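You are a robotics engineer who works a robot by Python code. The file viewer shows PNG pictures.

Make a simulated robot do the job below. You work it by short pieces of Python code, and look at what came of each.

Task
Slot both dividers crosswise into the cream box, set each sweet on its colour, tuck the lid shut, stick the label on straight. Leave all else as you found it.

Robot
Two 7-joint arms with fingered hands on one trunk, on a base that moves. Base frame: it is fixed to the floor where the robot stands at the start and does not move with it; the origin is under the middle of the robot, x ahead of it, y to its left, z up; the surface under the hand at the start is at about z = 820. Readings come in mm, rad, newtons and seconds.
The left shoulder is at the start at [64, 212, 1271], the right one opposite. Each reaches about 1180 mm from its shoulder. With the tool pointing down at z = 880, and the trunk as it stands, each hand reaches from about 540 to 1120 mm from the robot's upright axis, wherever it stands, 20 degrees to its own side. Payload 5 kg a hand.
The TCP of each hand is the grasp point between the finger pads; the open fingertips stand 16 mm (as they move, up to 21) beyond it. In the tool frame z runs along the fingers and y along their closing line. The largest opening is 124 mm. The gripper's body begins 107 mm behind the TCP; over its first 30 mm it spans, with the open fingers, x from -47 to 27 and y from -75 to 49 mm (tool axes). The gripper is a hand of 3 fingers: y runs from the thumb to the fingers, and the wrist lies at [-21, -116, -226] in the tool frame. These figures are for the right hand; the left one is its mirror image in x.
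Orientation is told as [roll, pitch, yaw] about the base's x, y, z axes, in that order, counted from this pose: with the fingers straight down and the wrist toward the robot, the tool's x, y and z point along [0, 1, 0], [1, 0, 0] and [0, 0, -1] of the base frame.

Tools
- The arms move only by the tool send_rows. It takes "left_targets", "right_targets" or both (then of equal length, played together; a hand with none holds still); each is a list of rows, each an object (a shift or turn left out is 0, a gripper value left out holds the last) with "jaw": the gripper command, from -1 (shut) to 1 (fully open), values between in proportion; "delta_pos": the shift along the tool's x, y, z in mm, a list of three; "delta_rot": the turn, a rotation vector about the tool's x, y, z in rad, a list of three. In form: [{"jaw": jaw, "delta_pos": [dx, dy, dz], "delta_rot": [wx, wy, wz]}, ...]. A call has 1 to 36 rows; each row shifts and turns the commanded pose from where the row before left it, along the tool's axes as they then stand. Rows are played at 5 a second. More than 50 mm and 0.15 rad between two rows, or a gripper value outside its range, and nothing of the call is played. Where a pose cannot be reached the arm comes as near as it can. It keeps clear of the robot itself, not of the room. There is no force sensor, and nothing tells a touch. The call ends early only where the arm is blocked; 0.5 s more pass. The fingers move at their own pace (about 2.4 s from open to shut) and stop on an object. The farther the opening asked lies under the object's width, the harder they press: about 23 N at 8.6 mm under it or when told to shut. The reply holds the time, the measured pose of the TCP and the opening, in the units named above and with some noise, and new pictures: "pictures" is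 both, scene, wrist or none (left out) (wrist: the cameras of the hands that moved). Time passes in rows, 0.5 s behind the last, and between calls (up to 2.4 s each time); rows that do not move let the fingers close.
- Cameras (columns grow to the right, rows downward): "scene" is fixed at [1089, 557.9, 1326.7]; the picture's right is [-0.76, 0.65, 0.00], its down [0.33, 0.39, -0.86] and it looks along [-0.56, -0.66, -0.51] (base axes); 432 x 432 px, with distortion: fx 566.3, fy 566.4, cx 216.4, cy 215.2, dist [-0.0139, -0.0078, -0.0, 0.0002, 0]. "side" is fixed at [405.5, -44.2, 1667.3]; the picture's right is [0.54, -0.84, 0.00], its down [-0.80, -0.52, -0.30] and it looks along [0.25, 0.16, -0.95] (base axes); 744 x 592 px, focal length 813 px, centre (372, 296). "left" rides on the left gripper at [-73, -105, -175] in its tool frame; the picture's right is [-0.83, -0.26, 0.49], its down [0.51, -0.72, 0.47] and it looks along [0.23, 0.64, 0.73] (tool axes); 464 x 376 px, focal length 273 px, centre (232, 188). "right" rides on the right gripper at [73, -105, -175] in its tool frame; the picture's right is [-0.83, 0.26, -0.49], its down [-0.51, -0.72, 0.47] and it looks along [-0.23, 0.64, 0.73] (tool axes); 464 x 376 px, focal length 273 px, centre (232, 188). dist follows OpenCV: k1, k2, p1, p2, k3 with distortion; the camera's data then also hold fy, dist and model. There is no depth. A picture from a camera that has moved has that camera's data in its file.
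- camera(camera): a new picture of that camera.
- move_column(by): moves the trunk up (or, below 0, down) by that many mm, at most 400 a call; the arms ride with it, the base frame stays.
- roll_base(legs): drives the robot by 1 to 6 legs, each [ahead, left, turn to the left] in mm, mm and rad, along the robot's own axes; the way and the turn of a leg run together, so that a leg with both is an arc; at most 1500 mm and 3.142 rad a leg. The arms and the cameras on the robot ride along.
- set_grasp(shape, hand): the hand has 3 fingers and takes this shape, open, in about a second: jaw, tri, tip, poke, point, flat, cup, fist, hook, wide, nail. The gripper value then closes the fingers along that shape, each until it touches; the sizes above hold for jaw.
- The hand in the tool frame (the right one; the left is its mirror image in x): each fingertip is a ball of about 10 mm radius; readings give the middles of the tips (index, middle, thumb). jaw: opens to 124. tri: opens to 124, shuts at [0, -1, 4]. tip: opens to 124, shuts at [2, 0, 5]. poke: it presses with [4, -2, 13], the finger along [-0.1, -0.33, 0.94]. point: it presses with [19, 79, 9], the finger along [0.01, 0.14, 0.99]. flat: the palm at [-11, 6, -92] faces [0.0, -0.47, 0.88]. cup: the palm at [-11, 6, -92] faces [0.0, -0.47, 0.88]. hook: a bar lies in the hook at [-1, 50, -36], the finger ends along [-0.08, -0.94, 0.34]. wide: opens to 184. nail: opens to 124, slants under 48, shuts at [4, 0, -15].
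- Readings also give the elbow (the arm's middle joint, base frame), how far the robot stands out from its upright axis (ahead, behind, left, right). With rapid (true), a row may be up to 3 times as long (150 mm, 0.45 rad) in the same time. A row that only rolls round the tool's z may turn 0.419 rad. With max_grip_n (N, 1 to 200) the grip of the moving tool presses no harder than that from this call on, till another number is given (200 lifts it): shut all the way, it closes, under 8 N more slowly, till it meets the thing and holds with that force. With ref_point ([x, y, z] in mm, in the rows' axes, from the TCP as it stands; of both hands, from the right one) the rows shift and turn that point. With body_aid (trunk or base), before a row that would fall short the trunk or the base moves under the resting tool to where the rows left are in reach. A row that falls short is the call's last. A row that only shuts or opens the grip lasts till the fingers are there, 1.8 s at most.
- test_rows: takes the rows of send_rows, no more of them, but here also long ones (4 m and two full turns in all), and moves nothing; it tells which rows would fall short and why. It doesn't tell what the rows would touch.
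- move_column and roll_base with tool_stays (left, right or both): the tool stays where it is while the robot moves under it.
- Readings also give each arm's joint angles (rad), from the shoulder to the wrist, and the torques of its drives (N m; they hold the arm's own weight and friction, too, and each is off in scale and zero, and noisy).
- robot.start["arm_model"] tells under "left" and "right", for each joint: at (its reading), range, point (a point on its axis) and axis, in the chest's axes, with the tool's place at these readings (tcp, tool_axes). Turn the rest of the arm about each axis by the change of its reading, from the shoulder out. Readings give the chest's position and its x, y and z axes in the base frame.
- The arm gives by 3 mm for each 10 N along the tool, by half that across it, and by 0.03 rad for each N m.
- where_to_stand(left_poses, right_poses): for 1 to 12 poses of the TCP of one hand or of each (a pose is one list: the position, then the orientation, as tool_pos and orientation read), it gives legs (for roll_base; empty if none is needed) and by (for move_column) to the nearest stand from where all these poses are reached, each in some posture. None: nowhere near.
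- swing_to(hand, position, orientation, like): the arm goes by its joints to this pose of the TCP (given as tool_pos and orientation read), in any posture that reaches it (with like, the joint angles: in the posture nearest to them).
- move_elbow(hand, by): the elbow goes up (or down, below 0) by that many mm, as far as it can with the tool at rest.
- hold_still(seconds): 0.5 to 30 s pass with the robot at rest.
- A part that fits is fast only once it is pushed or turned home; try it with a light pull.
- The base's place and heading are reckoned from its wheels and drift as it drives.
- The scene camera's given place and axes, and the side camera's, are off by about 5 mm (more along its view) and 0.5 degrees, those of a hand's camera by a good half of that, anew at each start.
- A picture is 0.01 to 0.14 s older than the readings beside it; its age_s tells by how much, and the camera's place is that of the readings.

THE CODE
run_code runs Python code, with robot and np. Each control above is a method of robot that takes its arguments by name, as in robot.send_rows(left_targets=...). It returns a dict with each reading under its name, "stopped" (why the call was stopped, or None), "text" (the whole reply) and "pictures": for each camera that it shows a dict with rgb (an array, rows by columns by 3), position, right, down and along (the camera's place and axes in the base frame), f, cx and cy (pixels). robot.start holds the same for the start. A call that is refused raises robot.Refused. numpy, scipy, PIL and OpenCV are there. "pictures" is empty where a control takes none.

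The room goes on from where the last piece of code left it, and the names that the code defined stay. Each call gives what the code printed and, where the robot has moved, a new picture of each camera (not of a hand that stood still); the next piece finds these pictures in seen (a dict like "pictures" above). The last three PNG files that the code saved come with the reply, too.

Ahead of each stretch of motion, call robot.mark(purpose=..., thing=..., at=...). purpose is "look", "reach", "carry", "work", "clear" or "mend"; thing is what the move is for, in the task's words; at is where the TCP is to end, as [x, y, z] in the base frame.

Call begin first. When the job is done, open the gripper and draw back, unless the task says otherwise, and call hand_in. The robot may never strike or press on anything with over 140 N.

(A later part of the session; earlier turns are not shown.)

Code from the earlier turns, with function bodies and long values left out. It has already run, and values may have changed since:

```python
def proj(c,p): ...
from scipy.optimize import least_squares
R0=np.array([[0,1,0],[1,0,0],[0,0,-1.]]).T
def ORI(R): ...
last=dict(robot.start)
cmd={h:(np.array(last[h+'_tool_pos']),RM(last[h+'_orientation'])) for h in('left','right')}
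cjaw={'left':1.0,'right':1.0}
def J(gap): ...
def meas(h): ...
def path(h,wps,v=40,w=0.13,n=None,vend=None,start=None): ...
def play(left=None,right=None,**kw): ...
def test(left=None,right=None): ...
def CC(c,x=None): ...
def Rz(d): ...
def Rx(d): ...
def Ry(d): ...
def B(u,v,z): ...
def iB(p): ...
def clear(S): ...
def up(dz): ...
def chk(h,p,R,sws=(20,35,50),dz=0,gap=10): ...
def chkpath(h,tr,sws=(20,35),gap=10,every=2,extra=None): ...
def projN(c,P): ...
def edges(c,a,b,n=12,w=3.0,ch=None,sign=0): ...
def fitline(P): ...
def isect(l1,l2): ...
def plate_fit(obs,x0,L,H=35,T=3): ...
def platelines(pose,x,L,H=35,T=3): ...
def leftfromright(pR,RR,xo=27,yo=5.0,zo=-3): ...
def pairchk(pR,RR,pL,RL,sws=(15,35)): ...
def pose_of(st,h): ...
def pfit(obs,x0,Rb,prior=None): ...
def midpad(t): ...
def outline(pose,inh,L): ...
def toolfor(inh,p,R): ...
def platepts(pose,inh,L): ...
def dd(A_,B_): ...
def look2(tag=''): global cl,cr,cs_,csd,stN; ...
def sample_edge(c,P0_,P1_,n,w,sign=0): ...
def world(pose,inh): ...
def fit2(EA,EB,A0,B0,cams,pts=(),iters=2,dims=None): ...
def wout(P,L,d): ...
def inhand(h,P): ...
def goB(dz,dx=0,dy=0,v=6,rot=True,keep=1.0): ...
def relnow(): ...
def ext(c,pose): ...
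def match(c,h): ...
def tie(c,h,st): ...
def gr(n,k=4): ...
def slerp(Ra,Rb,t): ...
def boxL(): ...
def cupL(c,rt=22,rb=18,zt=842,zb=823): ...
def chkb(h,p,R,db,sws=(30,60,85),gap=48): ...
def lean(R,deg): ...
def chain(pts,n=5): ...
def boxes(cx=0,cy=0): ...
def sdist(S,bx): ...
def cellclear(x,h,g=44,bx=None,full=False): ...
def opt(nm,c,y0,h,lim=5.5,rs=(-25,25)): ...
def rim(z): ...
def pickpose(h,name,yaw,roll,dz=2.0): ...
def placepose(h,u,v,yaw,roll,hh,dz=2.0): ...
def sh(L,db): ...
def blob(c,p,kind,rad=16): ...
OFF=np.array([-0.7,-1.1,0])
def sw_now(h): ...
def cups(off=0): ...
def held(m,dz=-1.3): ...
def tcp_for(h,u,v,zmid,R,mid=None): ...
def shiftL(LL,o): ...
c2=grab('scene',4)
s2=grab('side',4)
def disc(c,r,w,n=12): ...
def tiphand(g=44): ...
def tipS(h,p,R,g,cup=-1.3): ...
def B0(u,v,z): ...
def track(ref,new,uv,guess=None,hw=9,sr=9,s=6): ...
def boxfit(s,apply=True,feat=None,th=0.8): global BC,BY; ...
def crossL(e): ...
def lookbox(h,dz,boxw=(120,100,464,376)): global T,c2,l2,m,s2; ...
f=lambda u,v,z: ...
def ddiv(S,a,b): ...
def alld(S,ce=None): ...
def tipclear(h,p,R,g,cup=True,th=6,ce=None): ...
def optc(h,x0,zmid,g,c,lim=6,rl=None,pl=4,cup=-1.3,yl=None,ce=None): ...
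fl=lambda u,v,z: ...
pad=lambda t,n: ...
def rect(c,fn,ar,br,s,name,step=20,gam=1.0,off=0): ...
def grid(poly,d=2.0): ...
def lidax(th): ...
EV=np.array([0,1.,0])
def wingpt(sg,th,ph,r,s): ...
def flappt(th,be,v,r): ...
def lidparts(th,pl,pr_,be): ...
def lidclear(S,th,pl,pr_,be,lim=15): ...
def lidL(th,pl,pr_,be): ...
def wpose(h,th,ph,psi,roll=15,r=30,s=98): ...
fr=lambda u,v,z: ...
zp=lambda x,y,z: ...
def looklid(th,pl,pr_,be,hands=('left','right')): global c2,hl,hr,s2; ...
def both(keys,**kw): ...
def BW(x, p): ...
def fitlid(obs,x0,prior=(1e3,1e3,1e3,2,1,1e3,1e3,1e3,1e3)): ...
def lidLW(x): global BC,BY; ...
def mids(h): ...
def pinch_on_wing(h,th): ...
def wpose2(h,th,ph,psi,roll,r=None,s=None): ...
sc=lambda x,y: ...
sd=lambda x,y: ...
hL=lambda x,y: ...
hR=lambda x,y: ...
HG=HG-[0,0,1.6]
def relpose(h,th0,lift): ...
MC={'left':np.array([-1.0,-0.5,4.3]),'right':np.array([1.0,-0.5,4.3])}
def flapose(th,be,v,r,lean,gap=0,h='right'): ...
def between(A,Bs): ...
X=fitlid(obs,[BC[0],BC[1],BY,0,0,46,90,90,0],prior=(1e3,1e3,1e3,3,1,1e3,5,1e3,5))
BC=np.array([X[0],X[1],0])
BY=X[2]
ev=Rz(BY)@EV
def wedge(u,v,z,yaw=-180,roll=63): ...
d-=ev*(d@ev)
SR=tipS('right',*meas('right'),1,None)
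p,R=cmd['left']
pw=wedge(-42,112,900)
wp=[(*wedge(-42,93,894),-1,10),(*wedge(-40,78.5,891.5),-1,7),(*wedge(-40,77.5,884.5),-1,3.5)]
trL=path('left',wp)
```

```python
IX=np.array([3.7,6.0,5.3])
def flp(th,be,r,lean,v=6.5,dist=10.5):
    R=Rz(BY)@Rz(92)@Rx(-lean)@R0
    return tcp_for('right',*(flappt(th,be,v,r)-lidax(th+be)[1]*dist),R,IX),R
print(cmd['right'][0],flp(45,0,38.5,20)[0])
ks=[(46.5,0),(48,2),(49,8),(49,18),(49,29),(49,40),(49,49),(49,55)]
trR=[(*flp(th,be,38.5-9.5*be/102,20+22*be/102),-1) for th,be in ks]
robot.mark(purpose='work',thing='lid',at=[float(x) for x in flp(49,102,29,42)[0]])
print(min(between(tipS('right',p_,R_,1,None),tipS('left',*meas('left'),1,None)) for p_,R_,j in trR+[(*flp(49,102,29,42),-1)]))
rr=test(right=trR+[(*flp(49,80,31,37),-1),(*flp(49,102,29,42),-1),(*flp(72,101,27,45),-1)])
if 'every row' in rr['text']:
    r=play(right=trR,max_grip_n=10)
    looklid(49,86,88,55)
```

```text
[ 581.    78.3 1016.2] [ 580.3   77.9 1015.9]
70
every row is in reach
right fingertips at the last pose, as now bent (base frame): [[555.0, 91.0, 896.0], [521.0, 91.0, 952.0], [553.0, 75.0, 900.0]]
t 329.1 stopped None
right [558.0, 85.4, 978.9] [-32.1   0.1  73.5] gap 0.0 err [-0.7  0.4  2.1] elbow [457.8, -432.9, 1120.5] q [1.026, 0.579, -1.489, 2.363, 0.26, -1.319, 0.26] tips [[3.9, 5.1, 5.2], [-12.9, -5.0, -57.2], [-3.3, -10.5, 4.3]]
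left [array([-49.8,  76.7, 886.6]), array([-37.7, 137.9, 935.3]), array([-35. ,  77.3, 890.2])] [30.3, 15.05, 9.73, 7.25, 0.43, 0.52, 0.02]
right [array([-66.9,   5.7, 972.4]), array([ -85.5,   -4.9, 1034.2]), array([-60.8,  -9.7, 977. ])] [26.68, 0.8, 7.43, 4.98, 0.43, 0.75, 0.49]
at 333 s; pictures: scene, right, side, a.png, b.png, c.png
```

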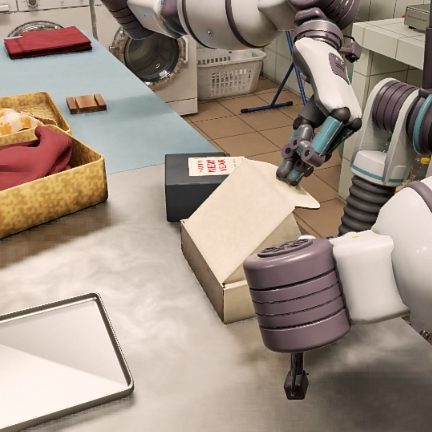

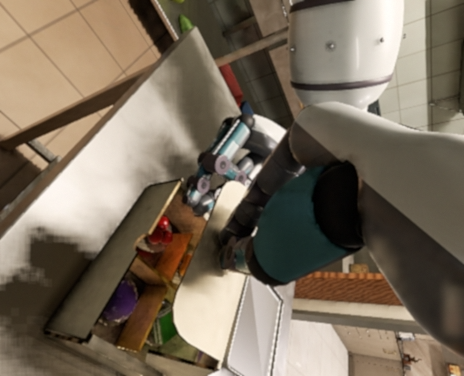

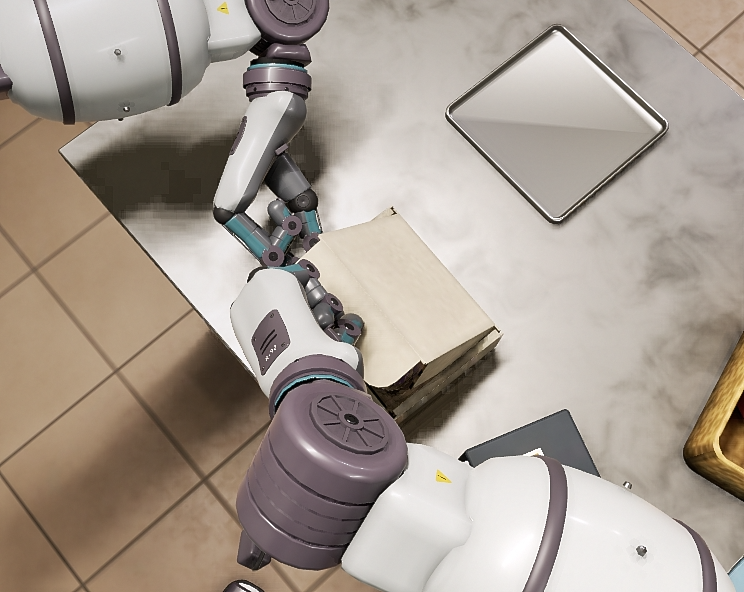

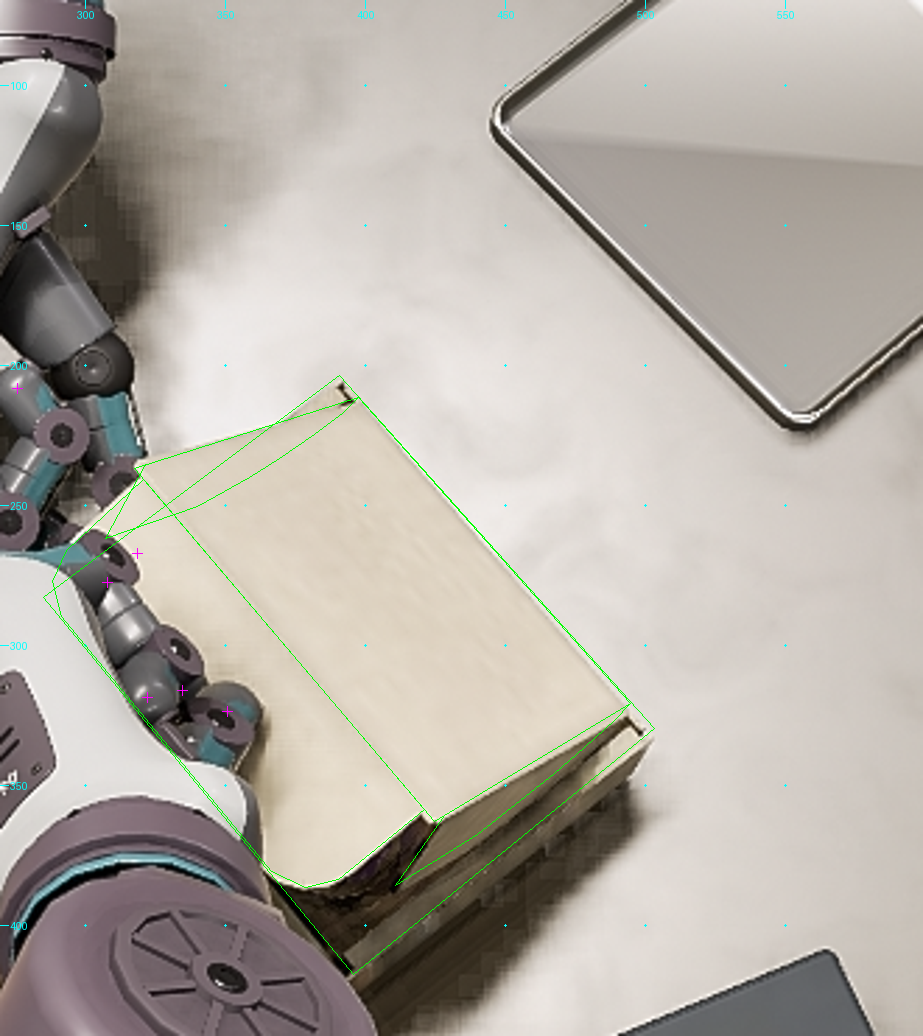

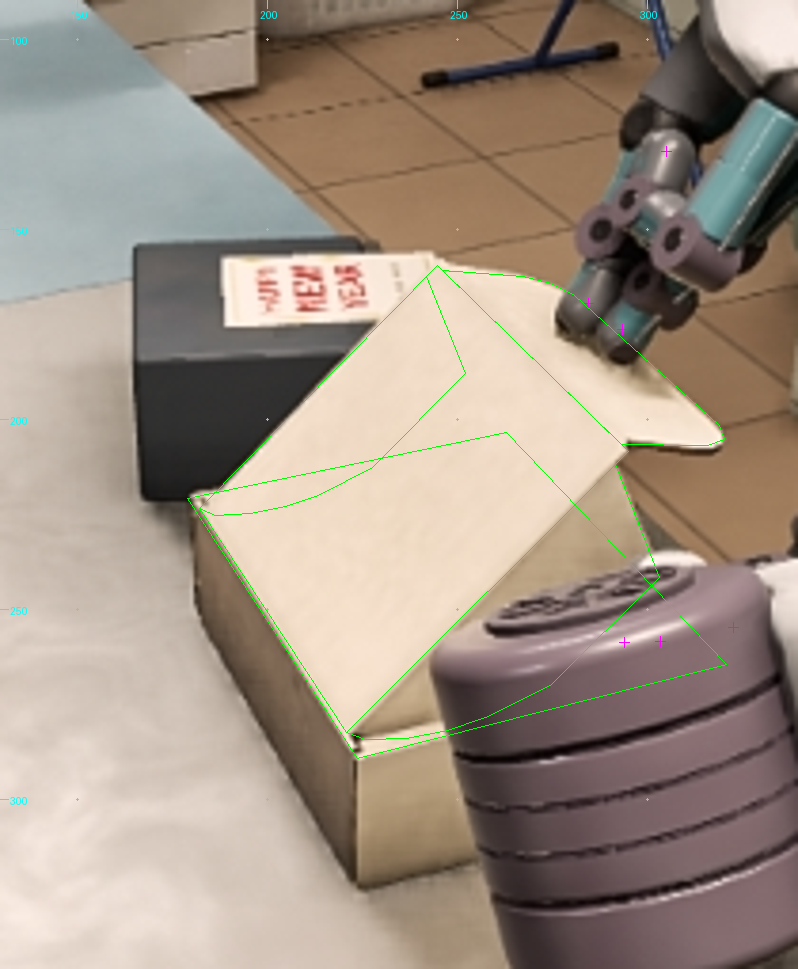

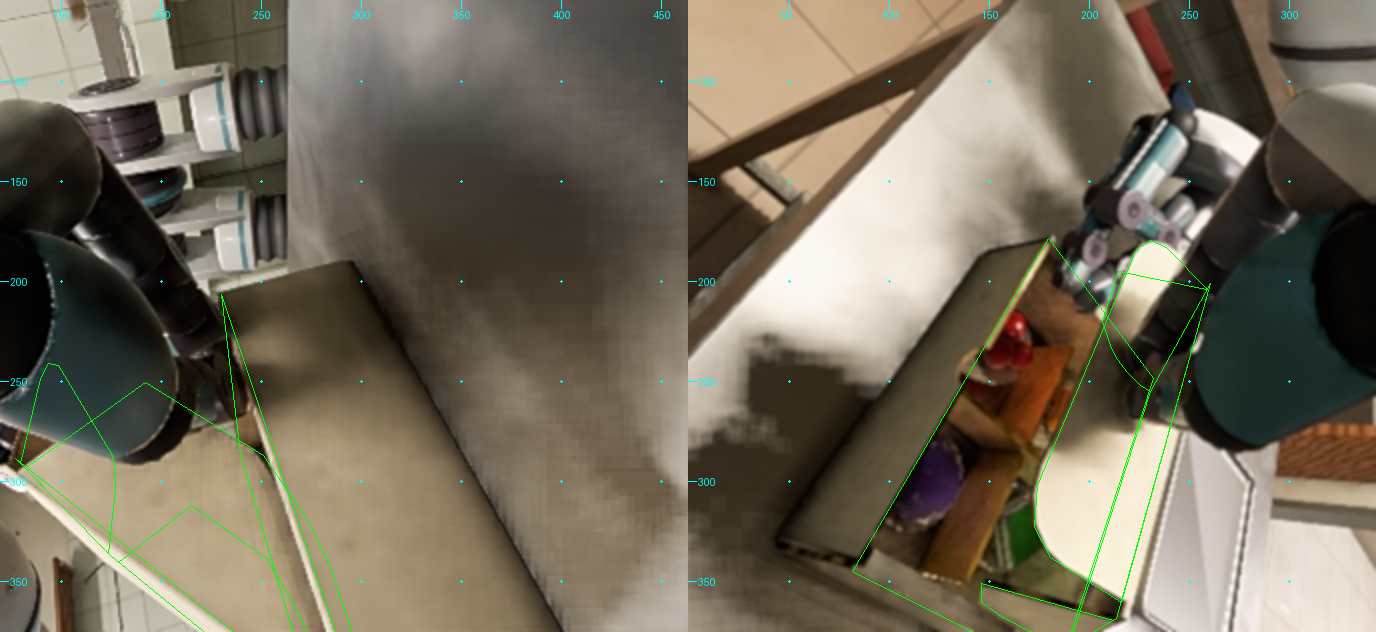

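```python
BC=BC+Rz(BY)@np.array([-1.2,-0.8,0]); BY-=0.6
ks=[(49,62),(49,72),(49,82),(49,91),(49,98),(49,102)]
trR=[(*flp(th,be,38.5-9.5*be/102,20+22*be/102),-1) for th,be in ks]
r=play(right=trR,max_grip_n=10)
looklid(49,86,88,100)
```

```text
t 336.9 stopped None
right [563.5, 82.7, 955.6] [-41.9   0.   73.2] gap 0.0 err [-4.   0.9  1.2] elbow [450.0, -424.1, 1099.8] q [0.988, 0.565, -1.581, 2.346, 0.002, -1.346, 0.25] tips [[3.9, 5.1, 5.2], [-12.9, -5.0, -57.2], [-2.3, -10.0, 2.8]]
left [array([-49.1,  77.1, 886.9]), array([-37.8, 138.5, 935.6]), array([-33.2,  78.4, 891.3])] [28.54, 15.6, 9.29, 7.5, 0.42, 0.6, 0.12]
right [array([-58.5,   5.1, 949.1]), array([ -87.3,   -6. , 1006.8]), array([-55. ,  -9.9, 955.1])] [27.02, 2.53, 9.22, 5.21, -0.47, 0.14, 0.35]
at 341 s; pictures: scene, right, side, a.png, b.png, c.png
```

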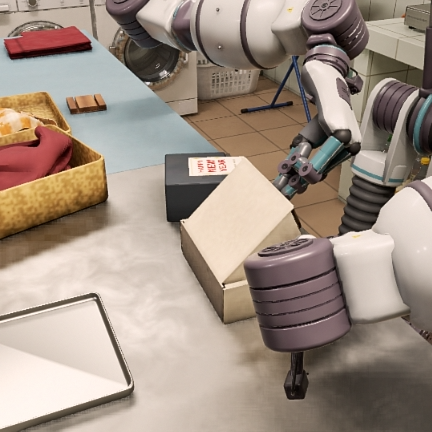

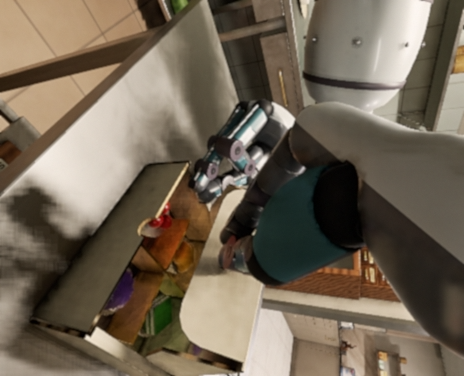

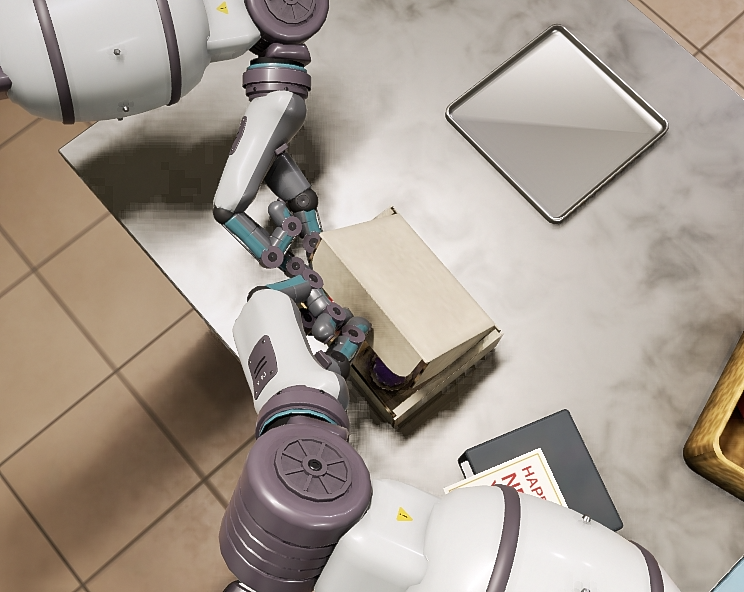

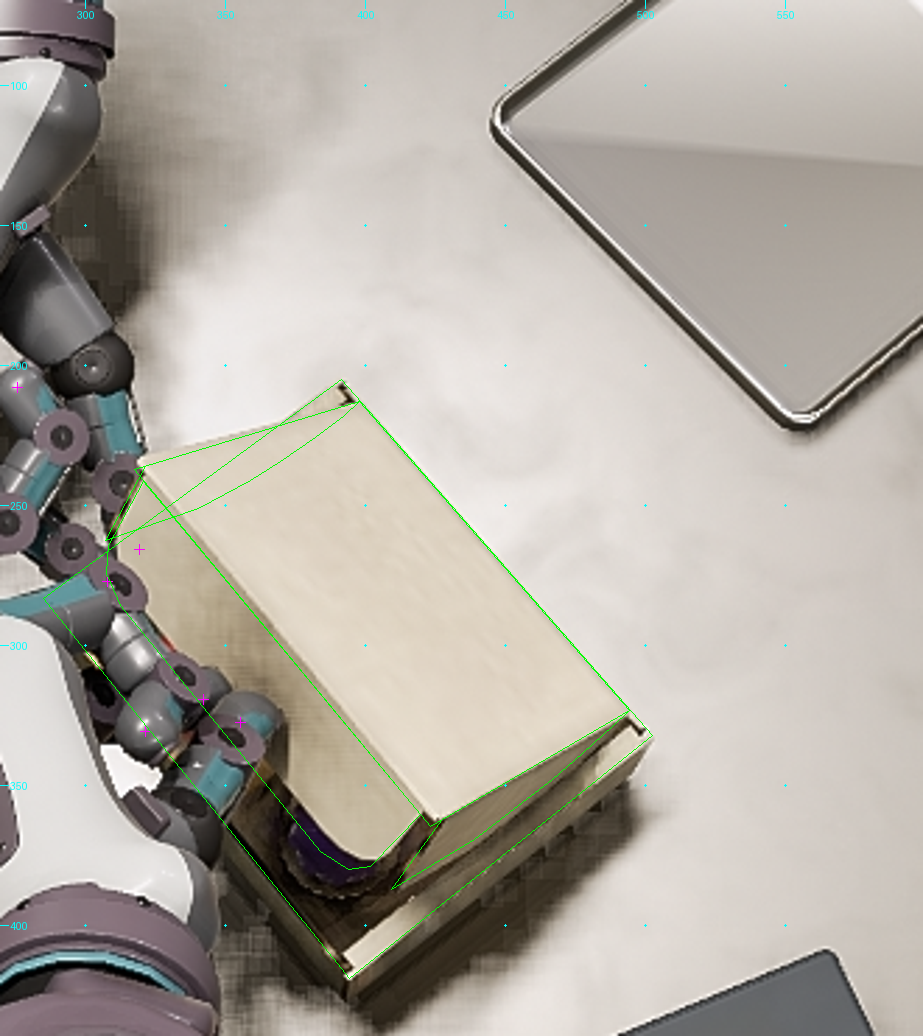

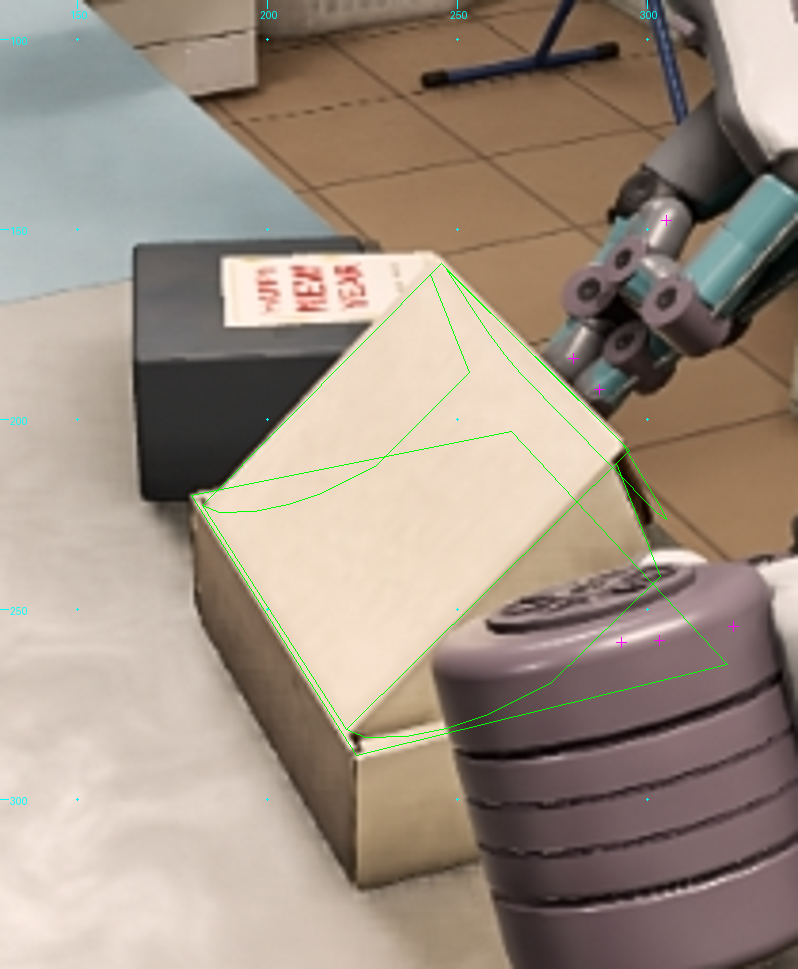

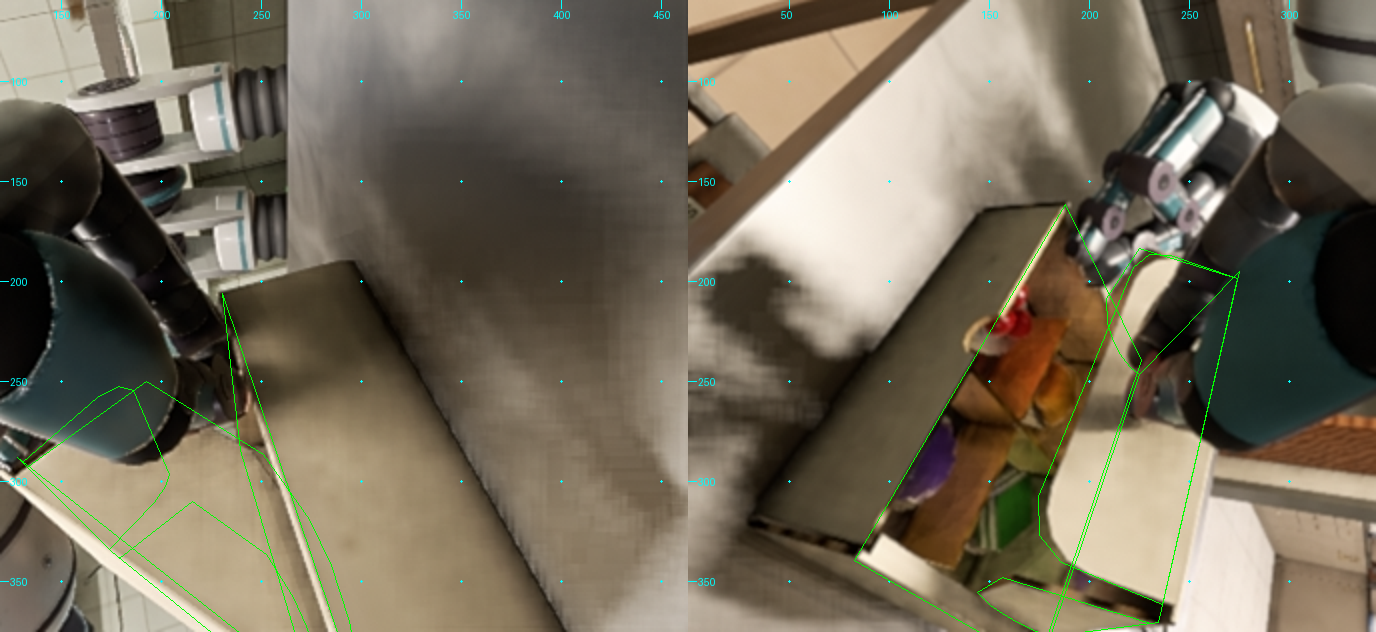

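```python
C2,S2,HL,HR=CC(c2),CC(s2),CC(hl),CC(hr)
def fitflap(tipS_,tipR_,th0,be0):
    # points on the flap's lower edge in side and right-hand pictures
    def res(x):
        o=[]
        for c,pts,off in((S2,tipS_,0),(HR,tipR_,OFF)):
            a,b=[proj(c,B(*(flappt(x[0],x[1],v,50)-1.5*lidax(x[0]+x[1])[1]))+off) for v in(-50,50)]; n=np.array([-(b-a)[1],(b-a)[0]]); n/=np.linalg.norm(n)
            o+=[(np.array(q)-a)@n for q in pts]
        return o+[(x[0]-th0)/5]
    s=least_squares(res,[th0,be0]); tip=flappt(s.x[0],s.x[1],0,50); print(s.x,np.round(s.fun,1),'tip',tip,'D',np.linalg.norm(tip-HG)); return s.x
fitflap([sd(300,815),sd(322,840)],[hR(1058,465),hR(1100,360)],49,105)
trR=[(*flp(48.5,be,29.5,42),-1) for be in(97,89,82,79)]
r=play(right=trR,max_grip_n=10)
looklid(48,86,88,85)
```

```text
[ 48.1 104. ] [-0.2  0.2  0.1 -0.1 -0.2] tip [-53.1   0.  925.6] D 130.28949944992647
t 344.8 stopped None
right [561.7, 84.2, 966.9] [-41.9   0.1  73.2] gap 0.0 err [-0.3  0.5  1. ] elbow [452.3, -426.1, 1104.9] q [0.993, 0.56, -1.571, 2.361, 0.017, -1.368, 0.244] tips [[3.9, 5.1, 5.2], [-12.9, -5.0, -57.2], [-0.9, -11.0, 4.1]]
left [array([-47.9,  77.2, 886.5]), array([-35.6, 133.5, 934. ]), array([-32.1,  76.4, 890.7])] [28.64, 15.69, 9.12, 6.61, -0.02, 0.45, 0.26]
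right [array([-60.7,   5.9, 960.4]), array([ -89.5,   -5.1, 1018.1]), array([-57.3, -10. , 964.5])] [27.98, -0.25, 9.55, 7.35, -0.72, 0.68, 0.33]
at 349 s; pictures: scene, right, side, a.png, b.png, c.png
```

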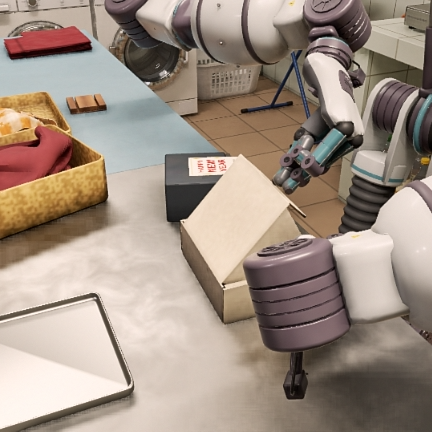

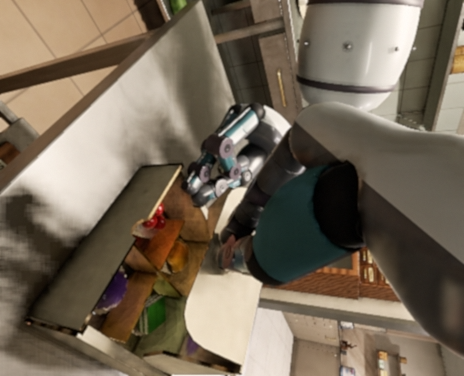

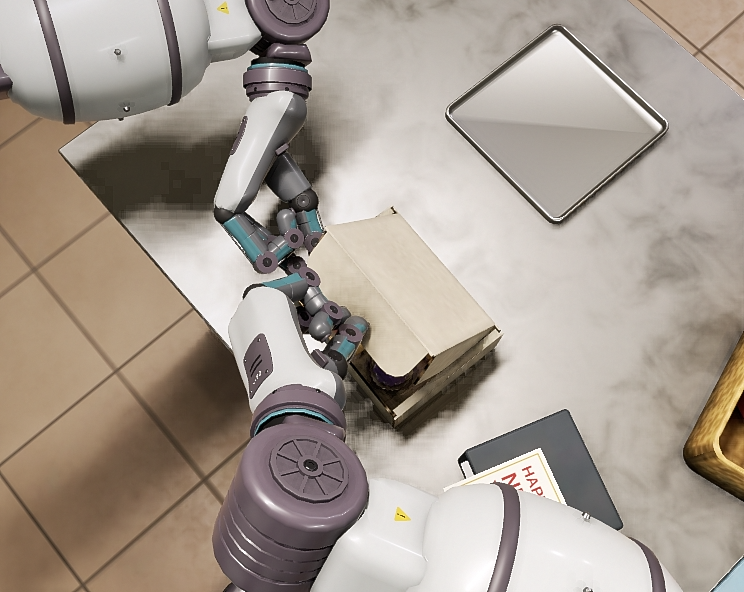

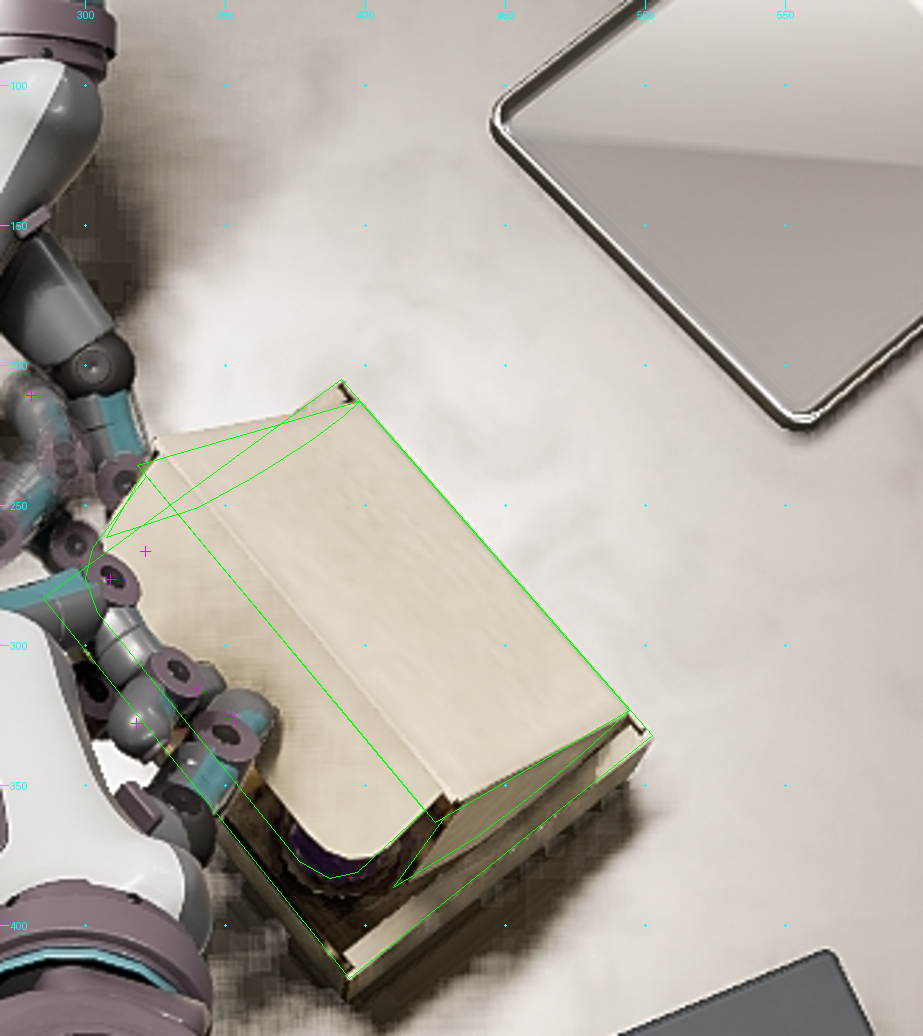

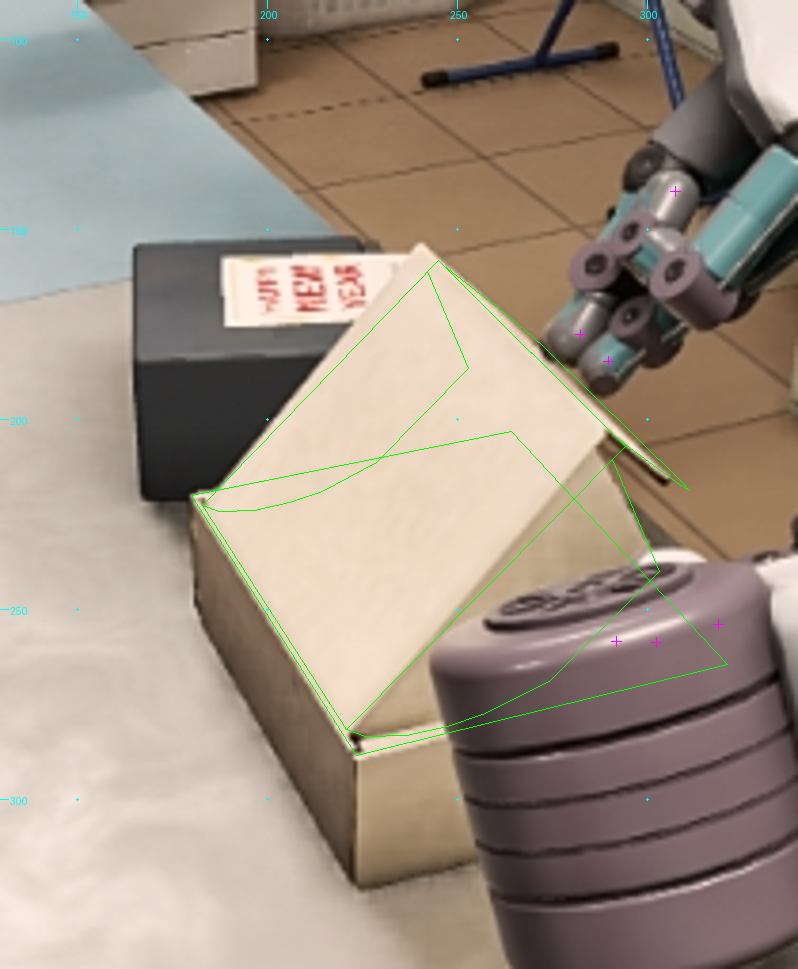

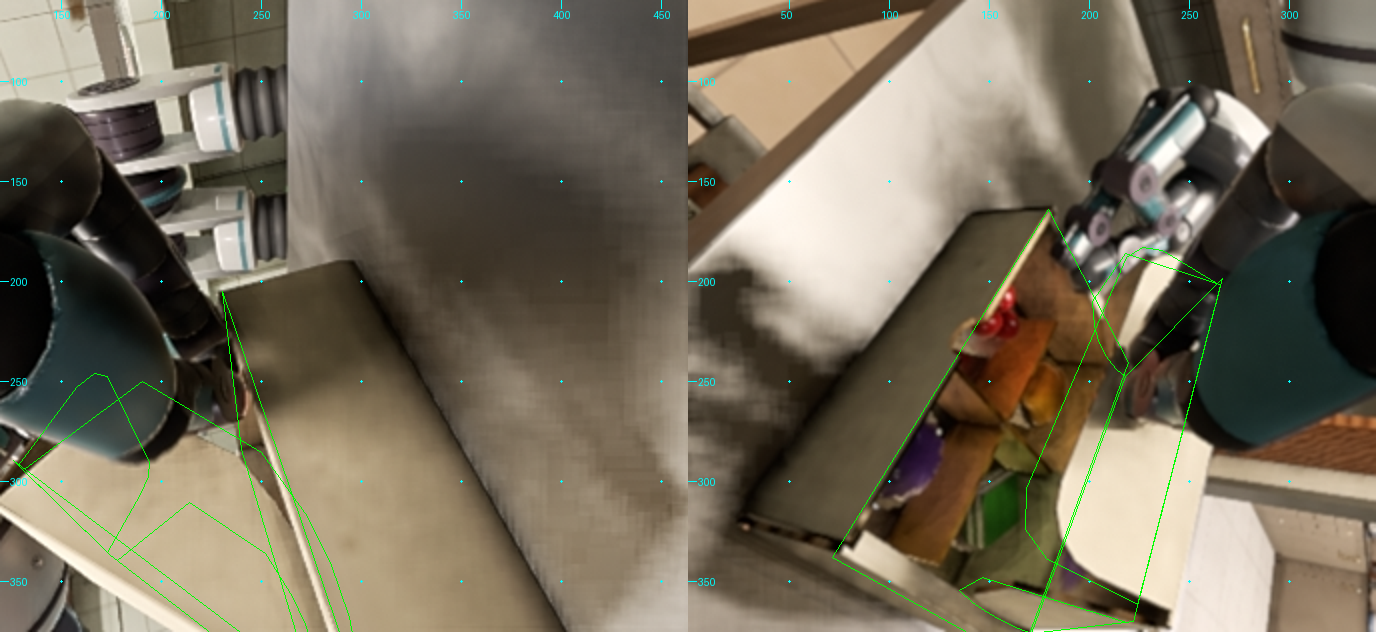

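```python
wp=[(*wedge(-41,77.5,892.5),-1,4),(*wedge(-44,90,893),-1,6),(*wedge(-44.5,91,884),-1,4)]
trL=path('left',wp); print(len(trL)); rr=test(left=trL)
if 'every row' in rr['text']:
    r=play(left=trL,max_grip_n=10)
    looklid(42,86,88,88)
```

```text
9
every row is in reach
left fingertips at the last pose, as now bent (base frame): [[599.0, 167.0, 883.0], [627.0, 211.0, 927.0], [615.0, 161.0, 888.0]]
t 353.3 stopped None
left [607.9, 167.7, 894.6] [ 63.4  -0.1 161. ] gap 0.0 err [-0.1  0.4  6.8] elbow [413.0, 522.2, 1142.1] q [0.963, 0.75, -1.215, 1.381, -0.962, 1.868, -0.115] tips [[-3.3, 7.2, 6.2], [13.0, -4.3, -57.6], [0.4, -9.2, 3.3]]
left [array([-51.6,  90.7, 888.9]), array([-40. , 140.5, 932. ]), array([-35.2,  91.7, 893.5])] [25.2, 15.19, 6.57, 5.93, -1.19, -0.15, 0.38]
right [array([-61.3,   6.1, 960.4]), array([ -90.1,   -5. , 1018.1]), array([-57.9,  -9.9, 964.5])] [27.32, 0.93, 9.11, 7.05, -0.59, 0.75, 0.41]
at 358 s; pictures: scene, left, side, a.png, b.png, c.png
```

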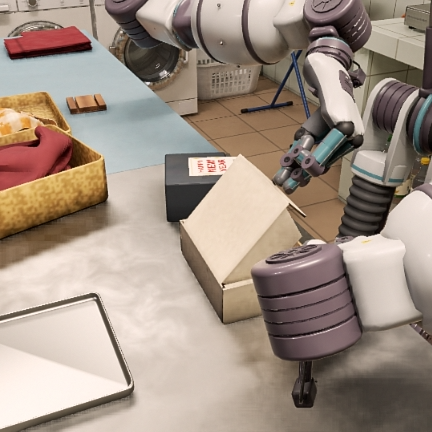

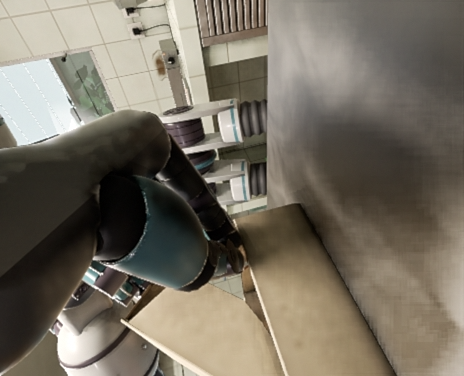

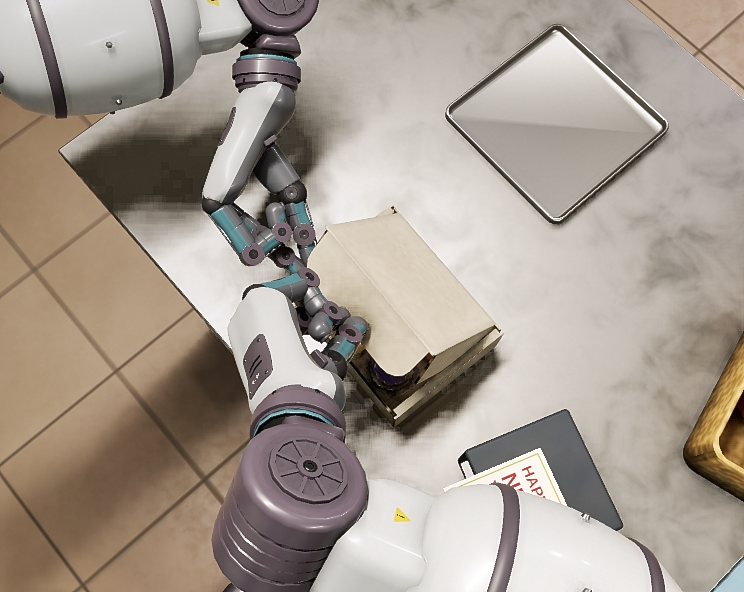

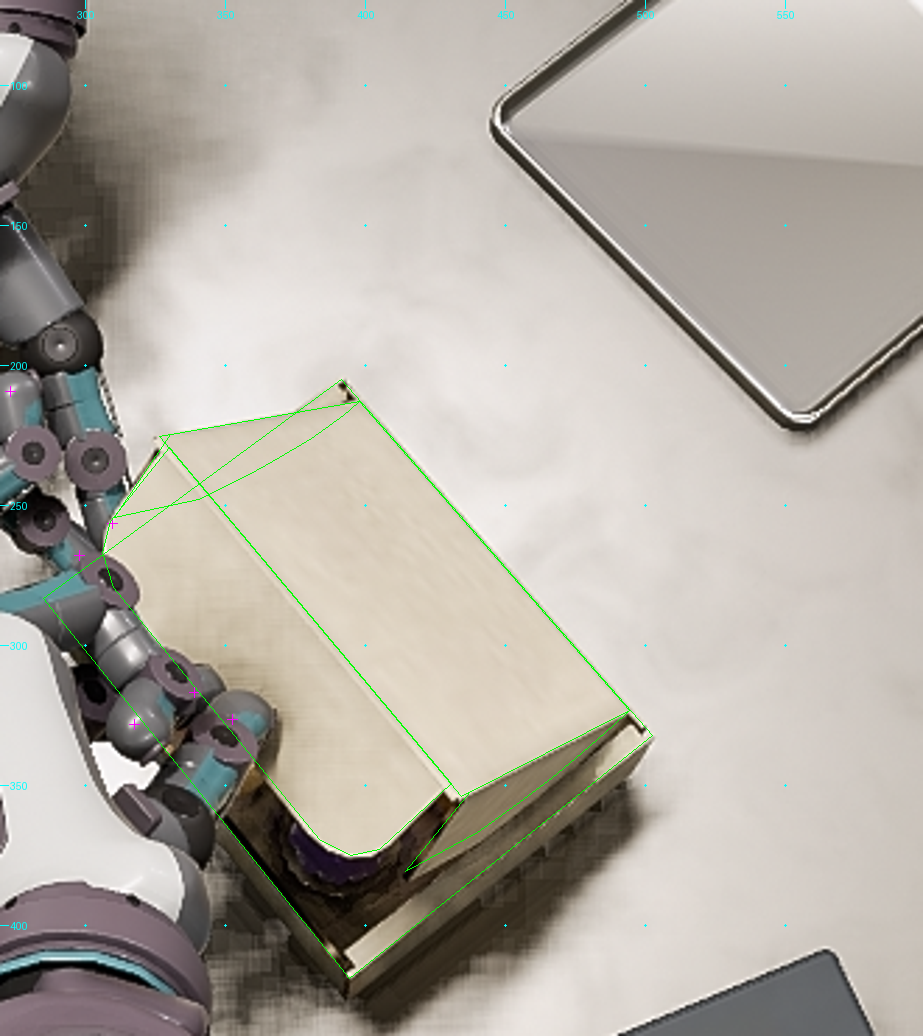

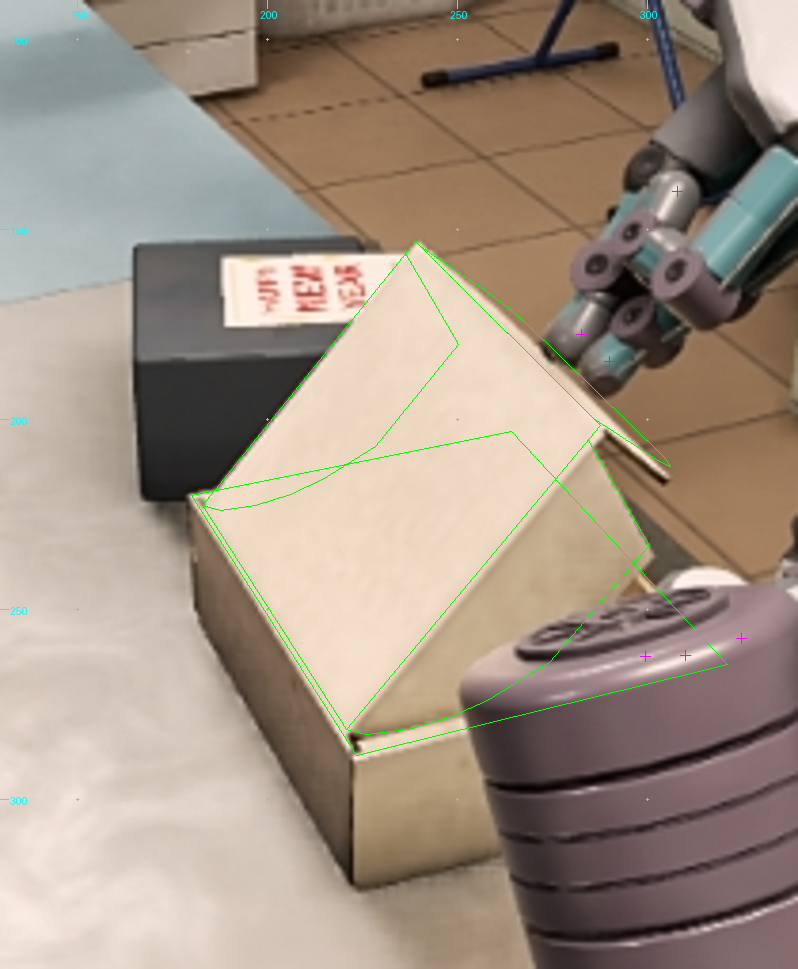

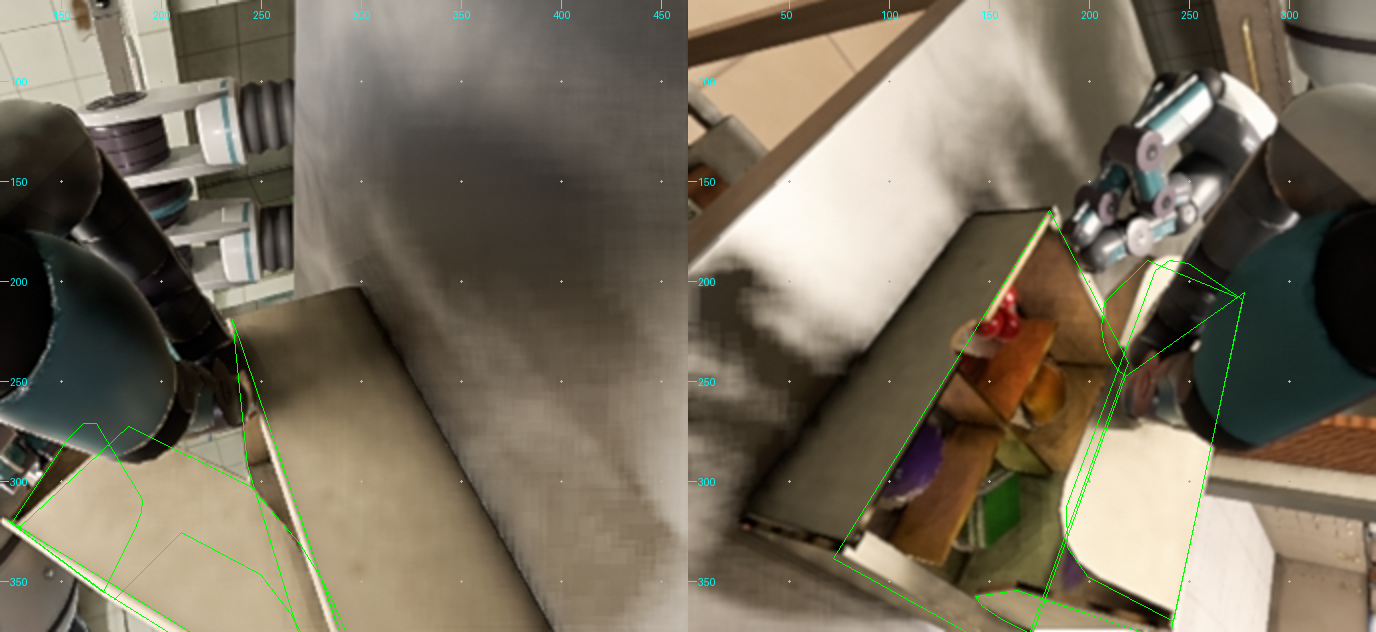

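```python
import inspect
looklid(42.5,87,87,89)
print(cmd['right'][0],ORI(cmd['right'][1]),meas('right')[0]); print(cmd['left'][0],meas('left')[0])
print(last['right_joint angles'],last['left_joint angles'])
print(IX,MC)
```

```text
left [array([-51.6,  90.7, 888.9]), array([-40. , 140.5, 932. ]), array([-35.2,  91.7, 893.5])] [25.2, 15.19, 6.57, 5.93, -1.19, -0.15, 0.38]
right [array([-61.3,   6.1, 960.4]), array([ -90.1,   -5. , 1018.1]), array([-57.9,  -9.9, 964.5])] [27.32, 0.93, 9.11, 7.05, -0.59, 0.75, 0.41]
[562.   83.7 965.9] [-0.7  0.   1.3] [561.2  84.5 966.9]
[608.  167.3 887.8] [607.9 167.7 894.6]
[0.993, 0.56, -1.573, 2.36, 0.017, -1.367, 0.244] [0.963, 0.75, -1.215, 1.381, -0.962, 1.868, -0.115]
[3.7 6.  5.3] {'left': array([-1.9,  0.3,  4.8]), 'right': array([ 1. , -0.5,  4.3])}
at 364 s; pictures: a.png, b.png, c.png
```

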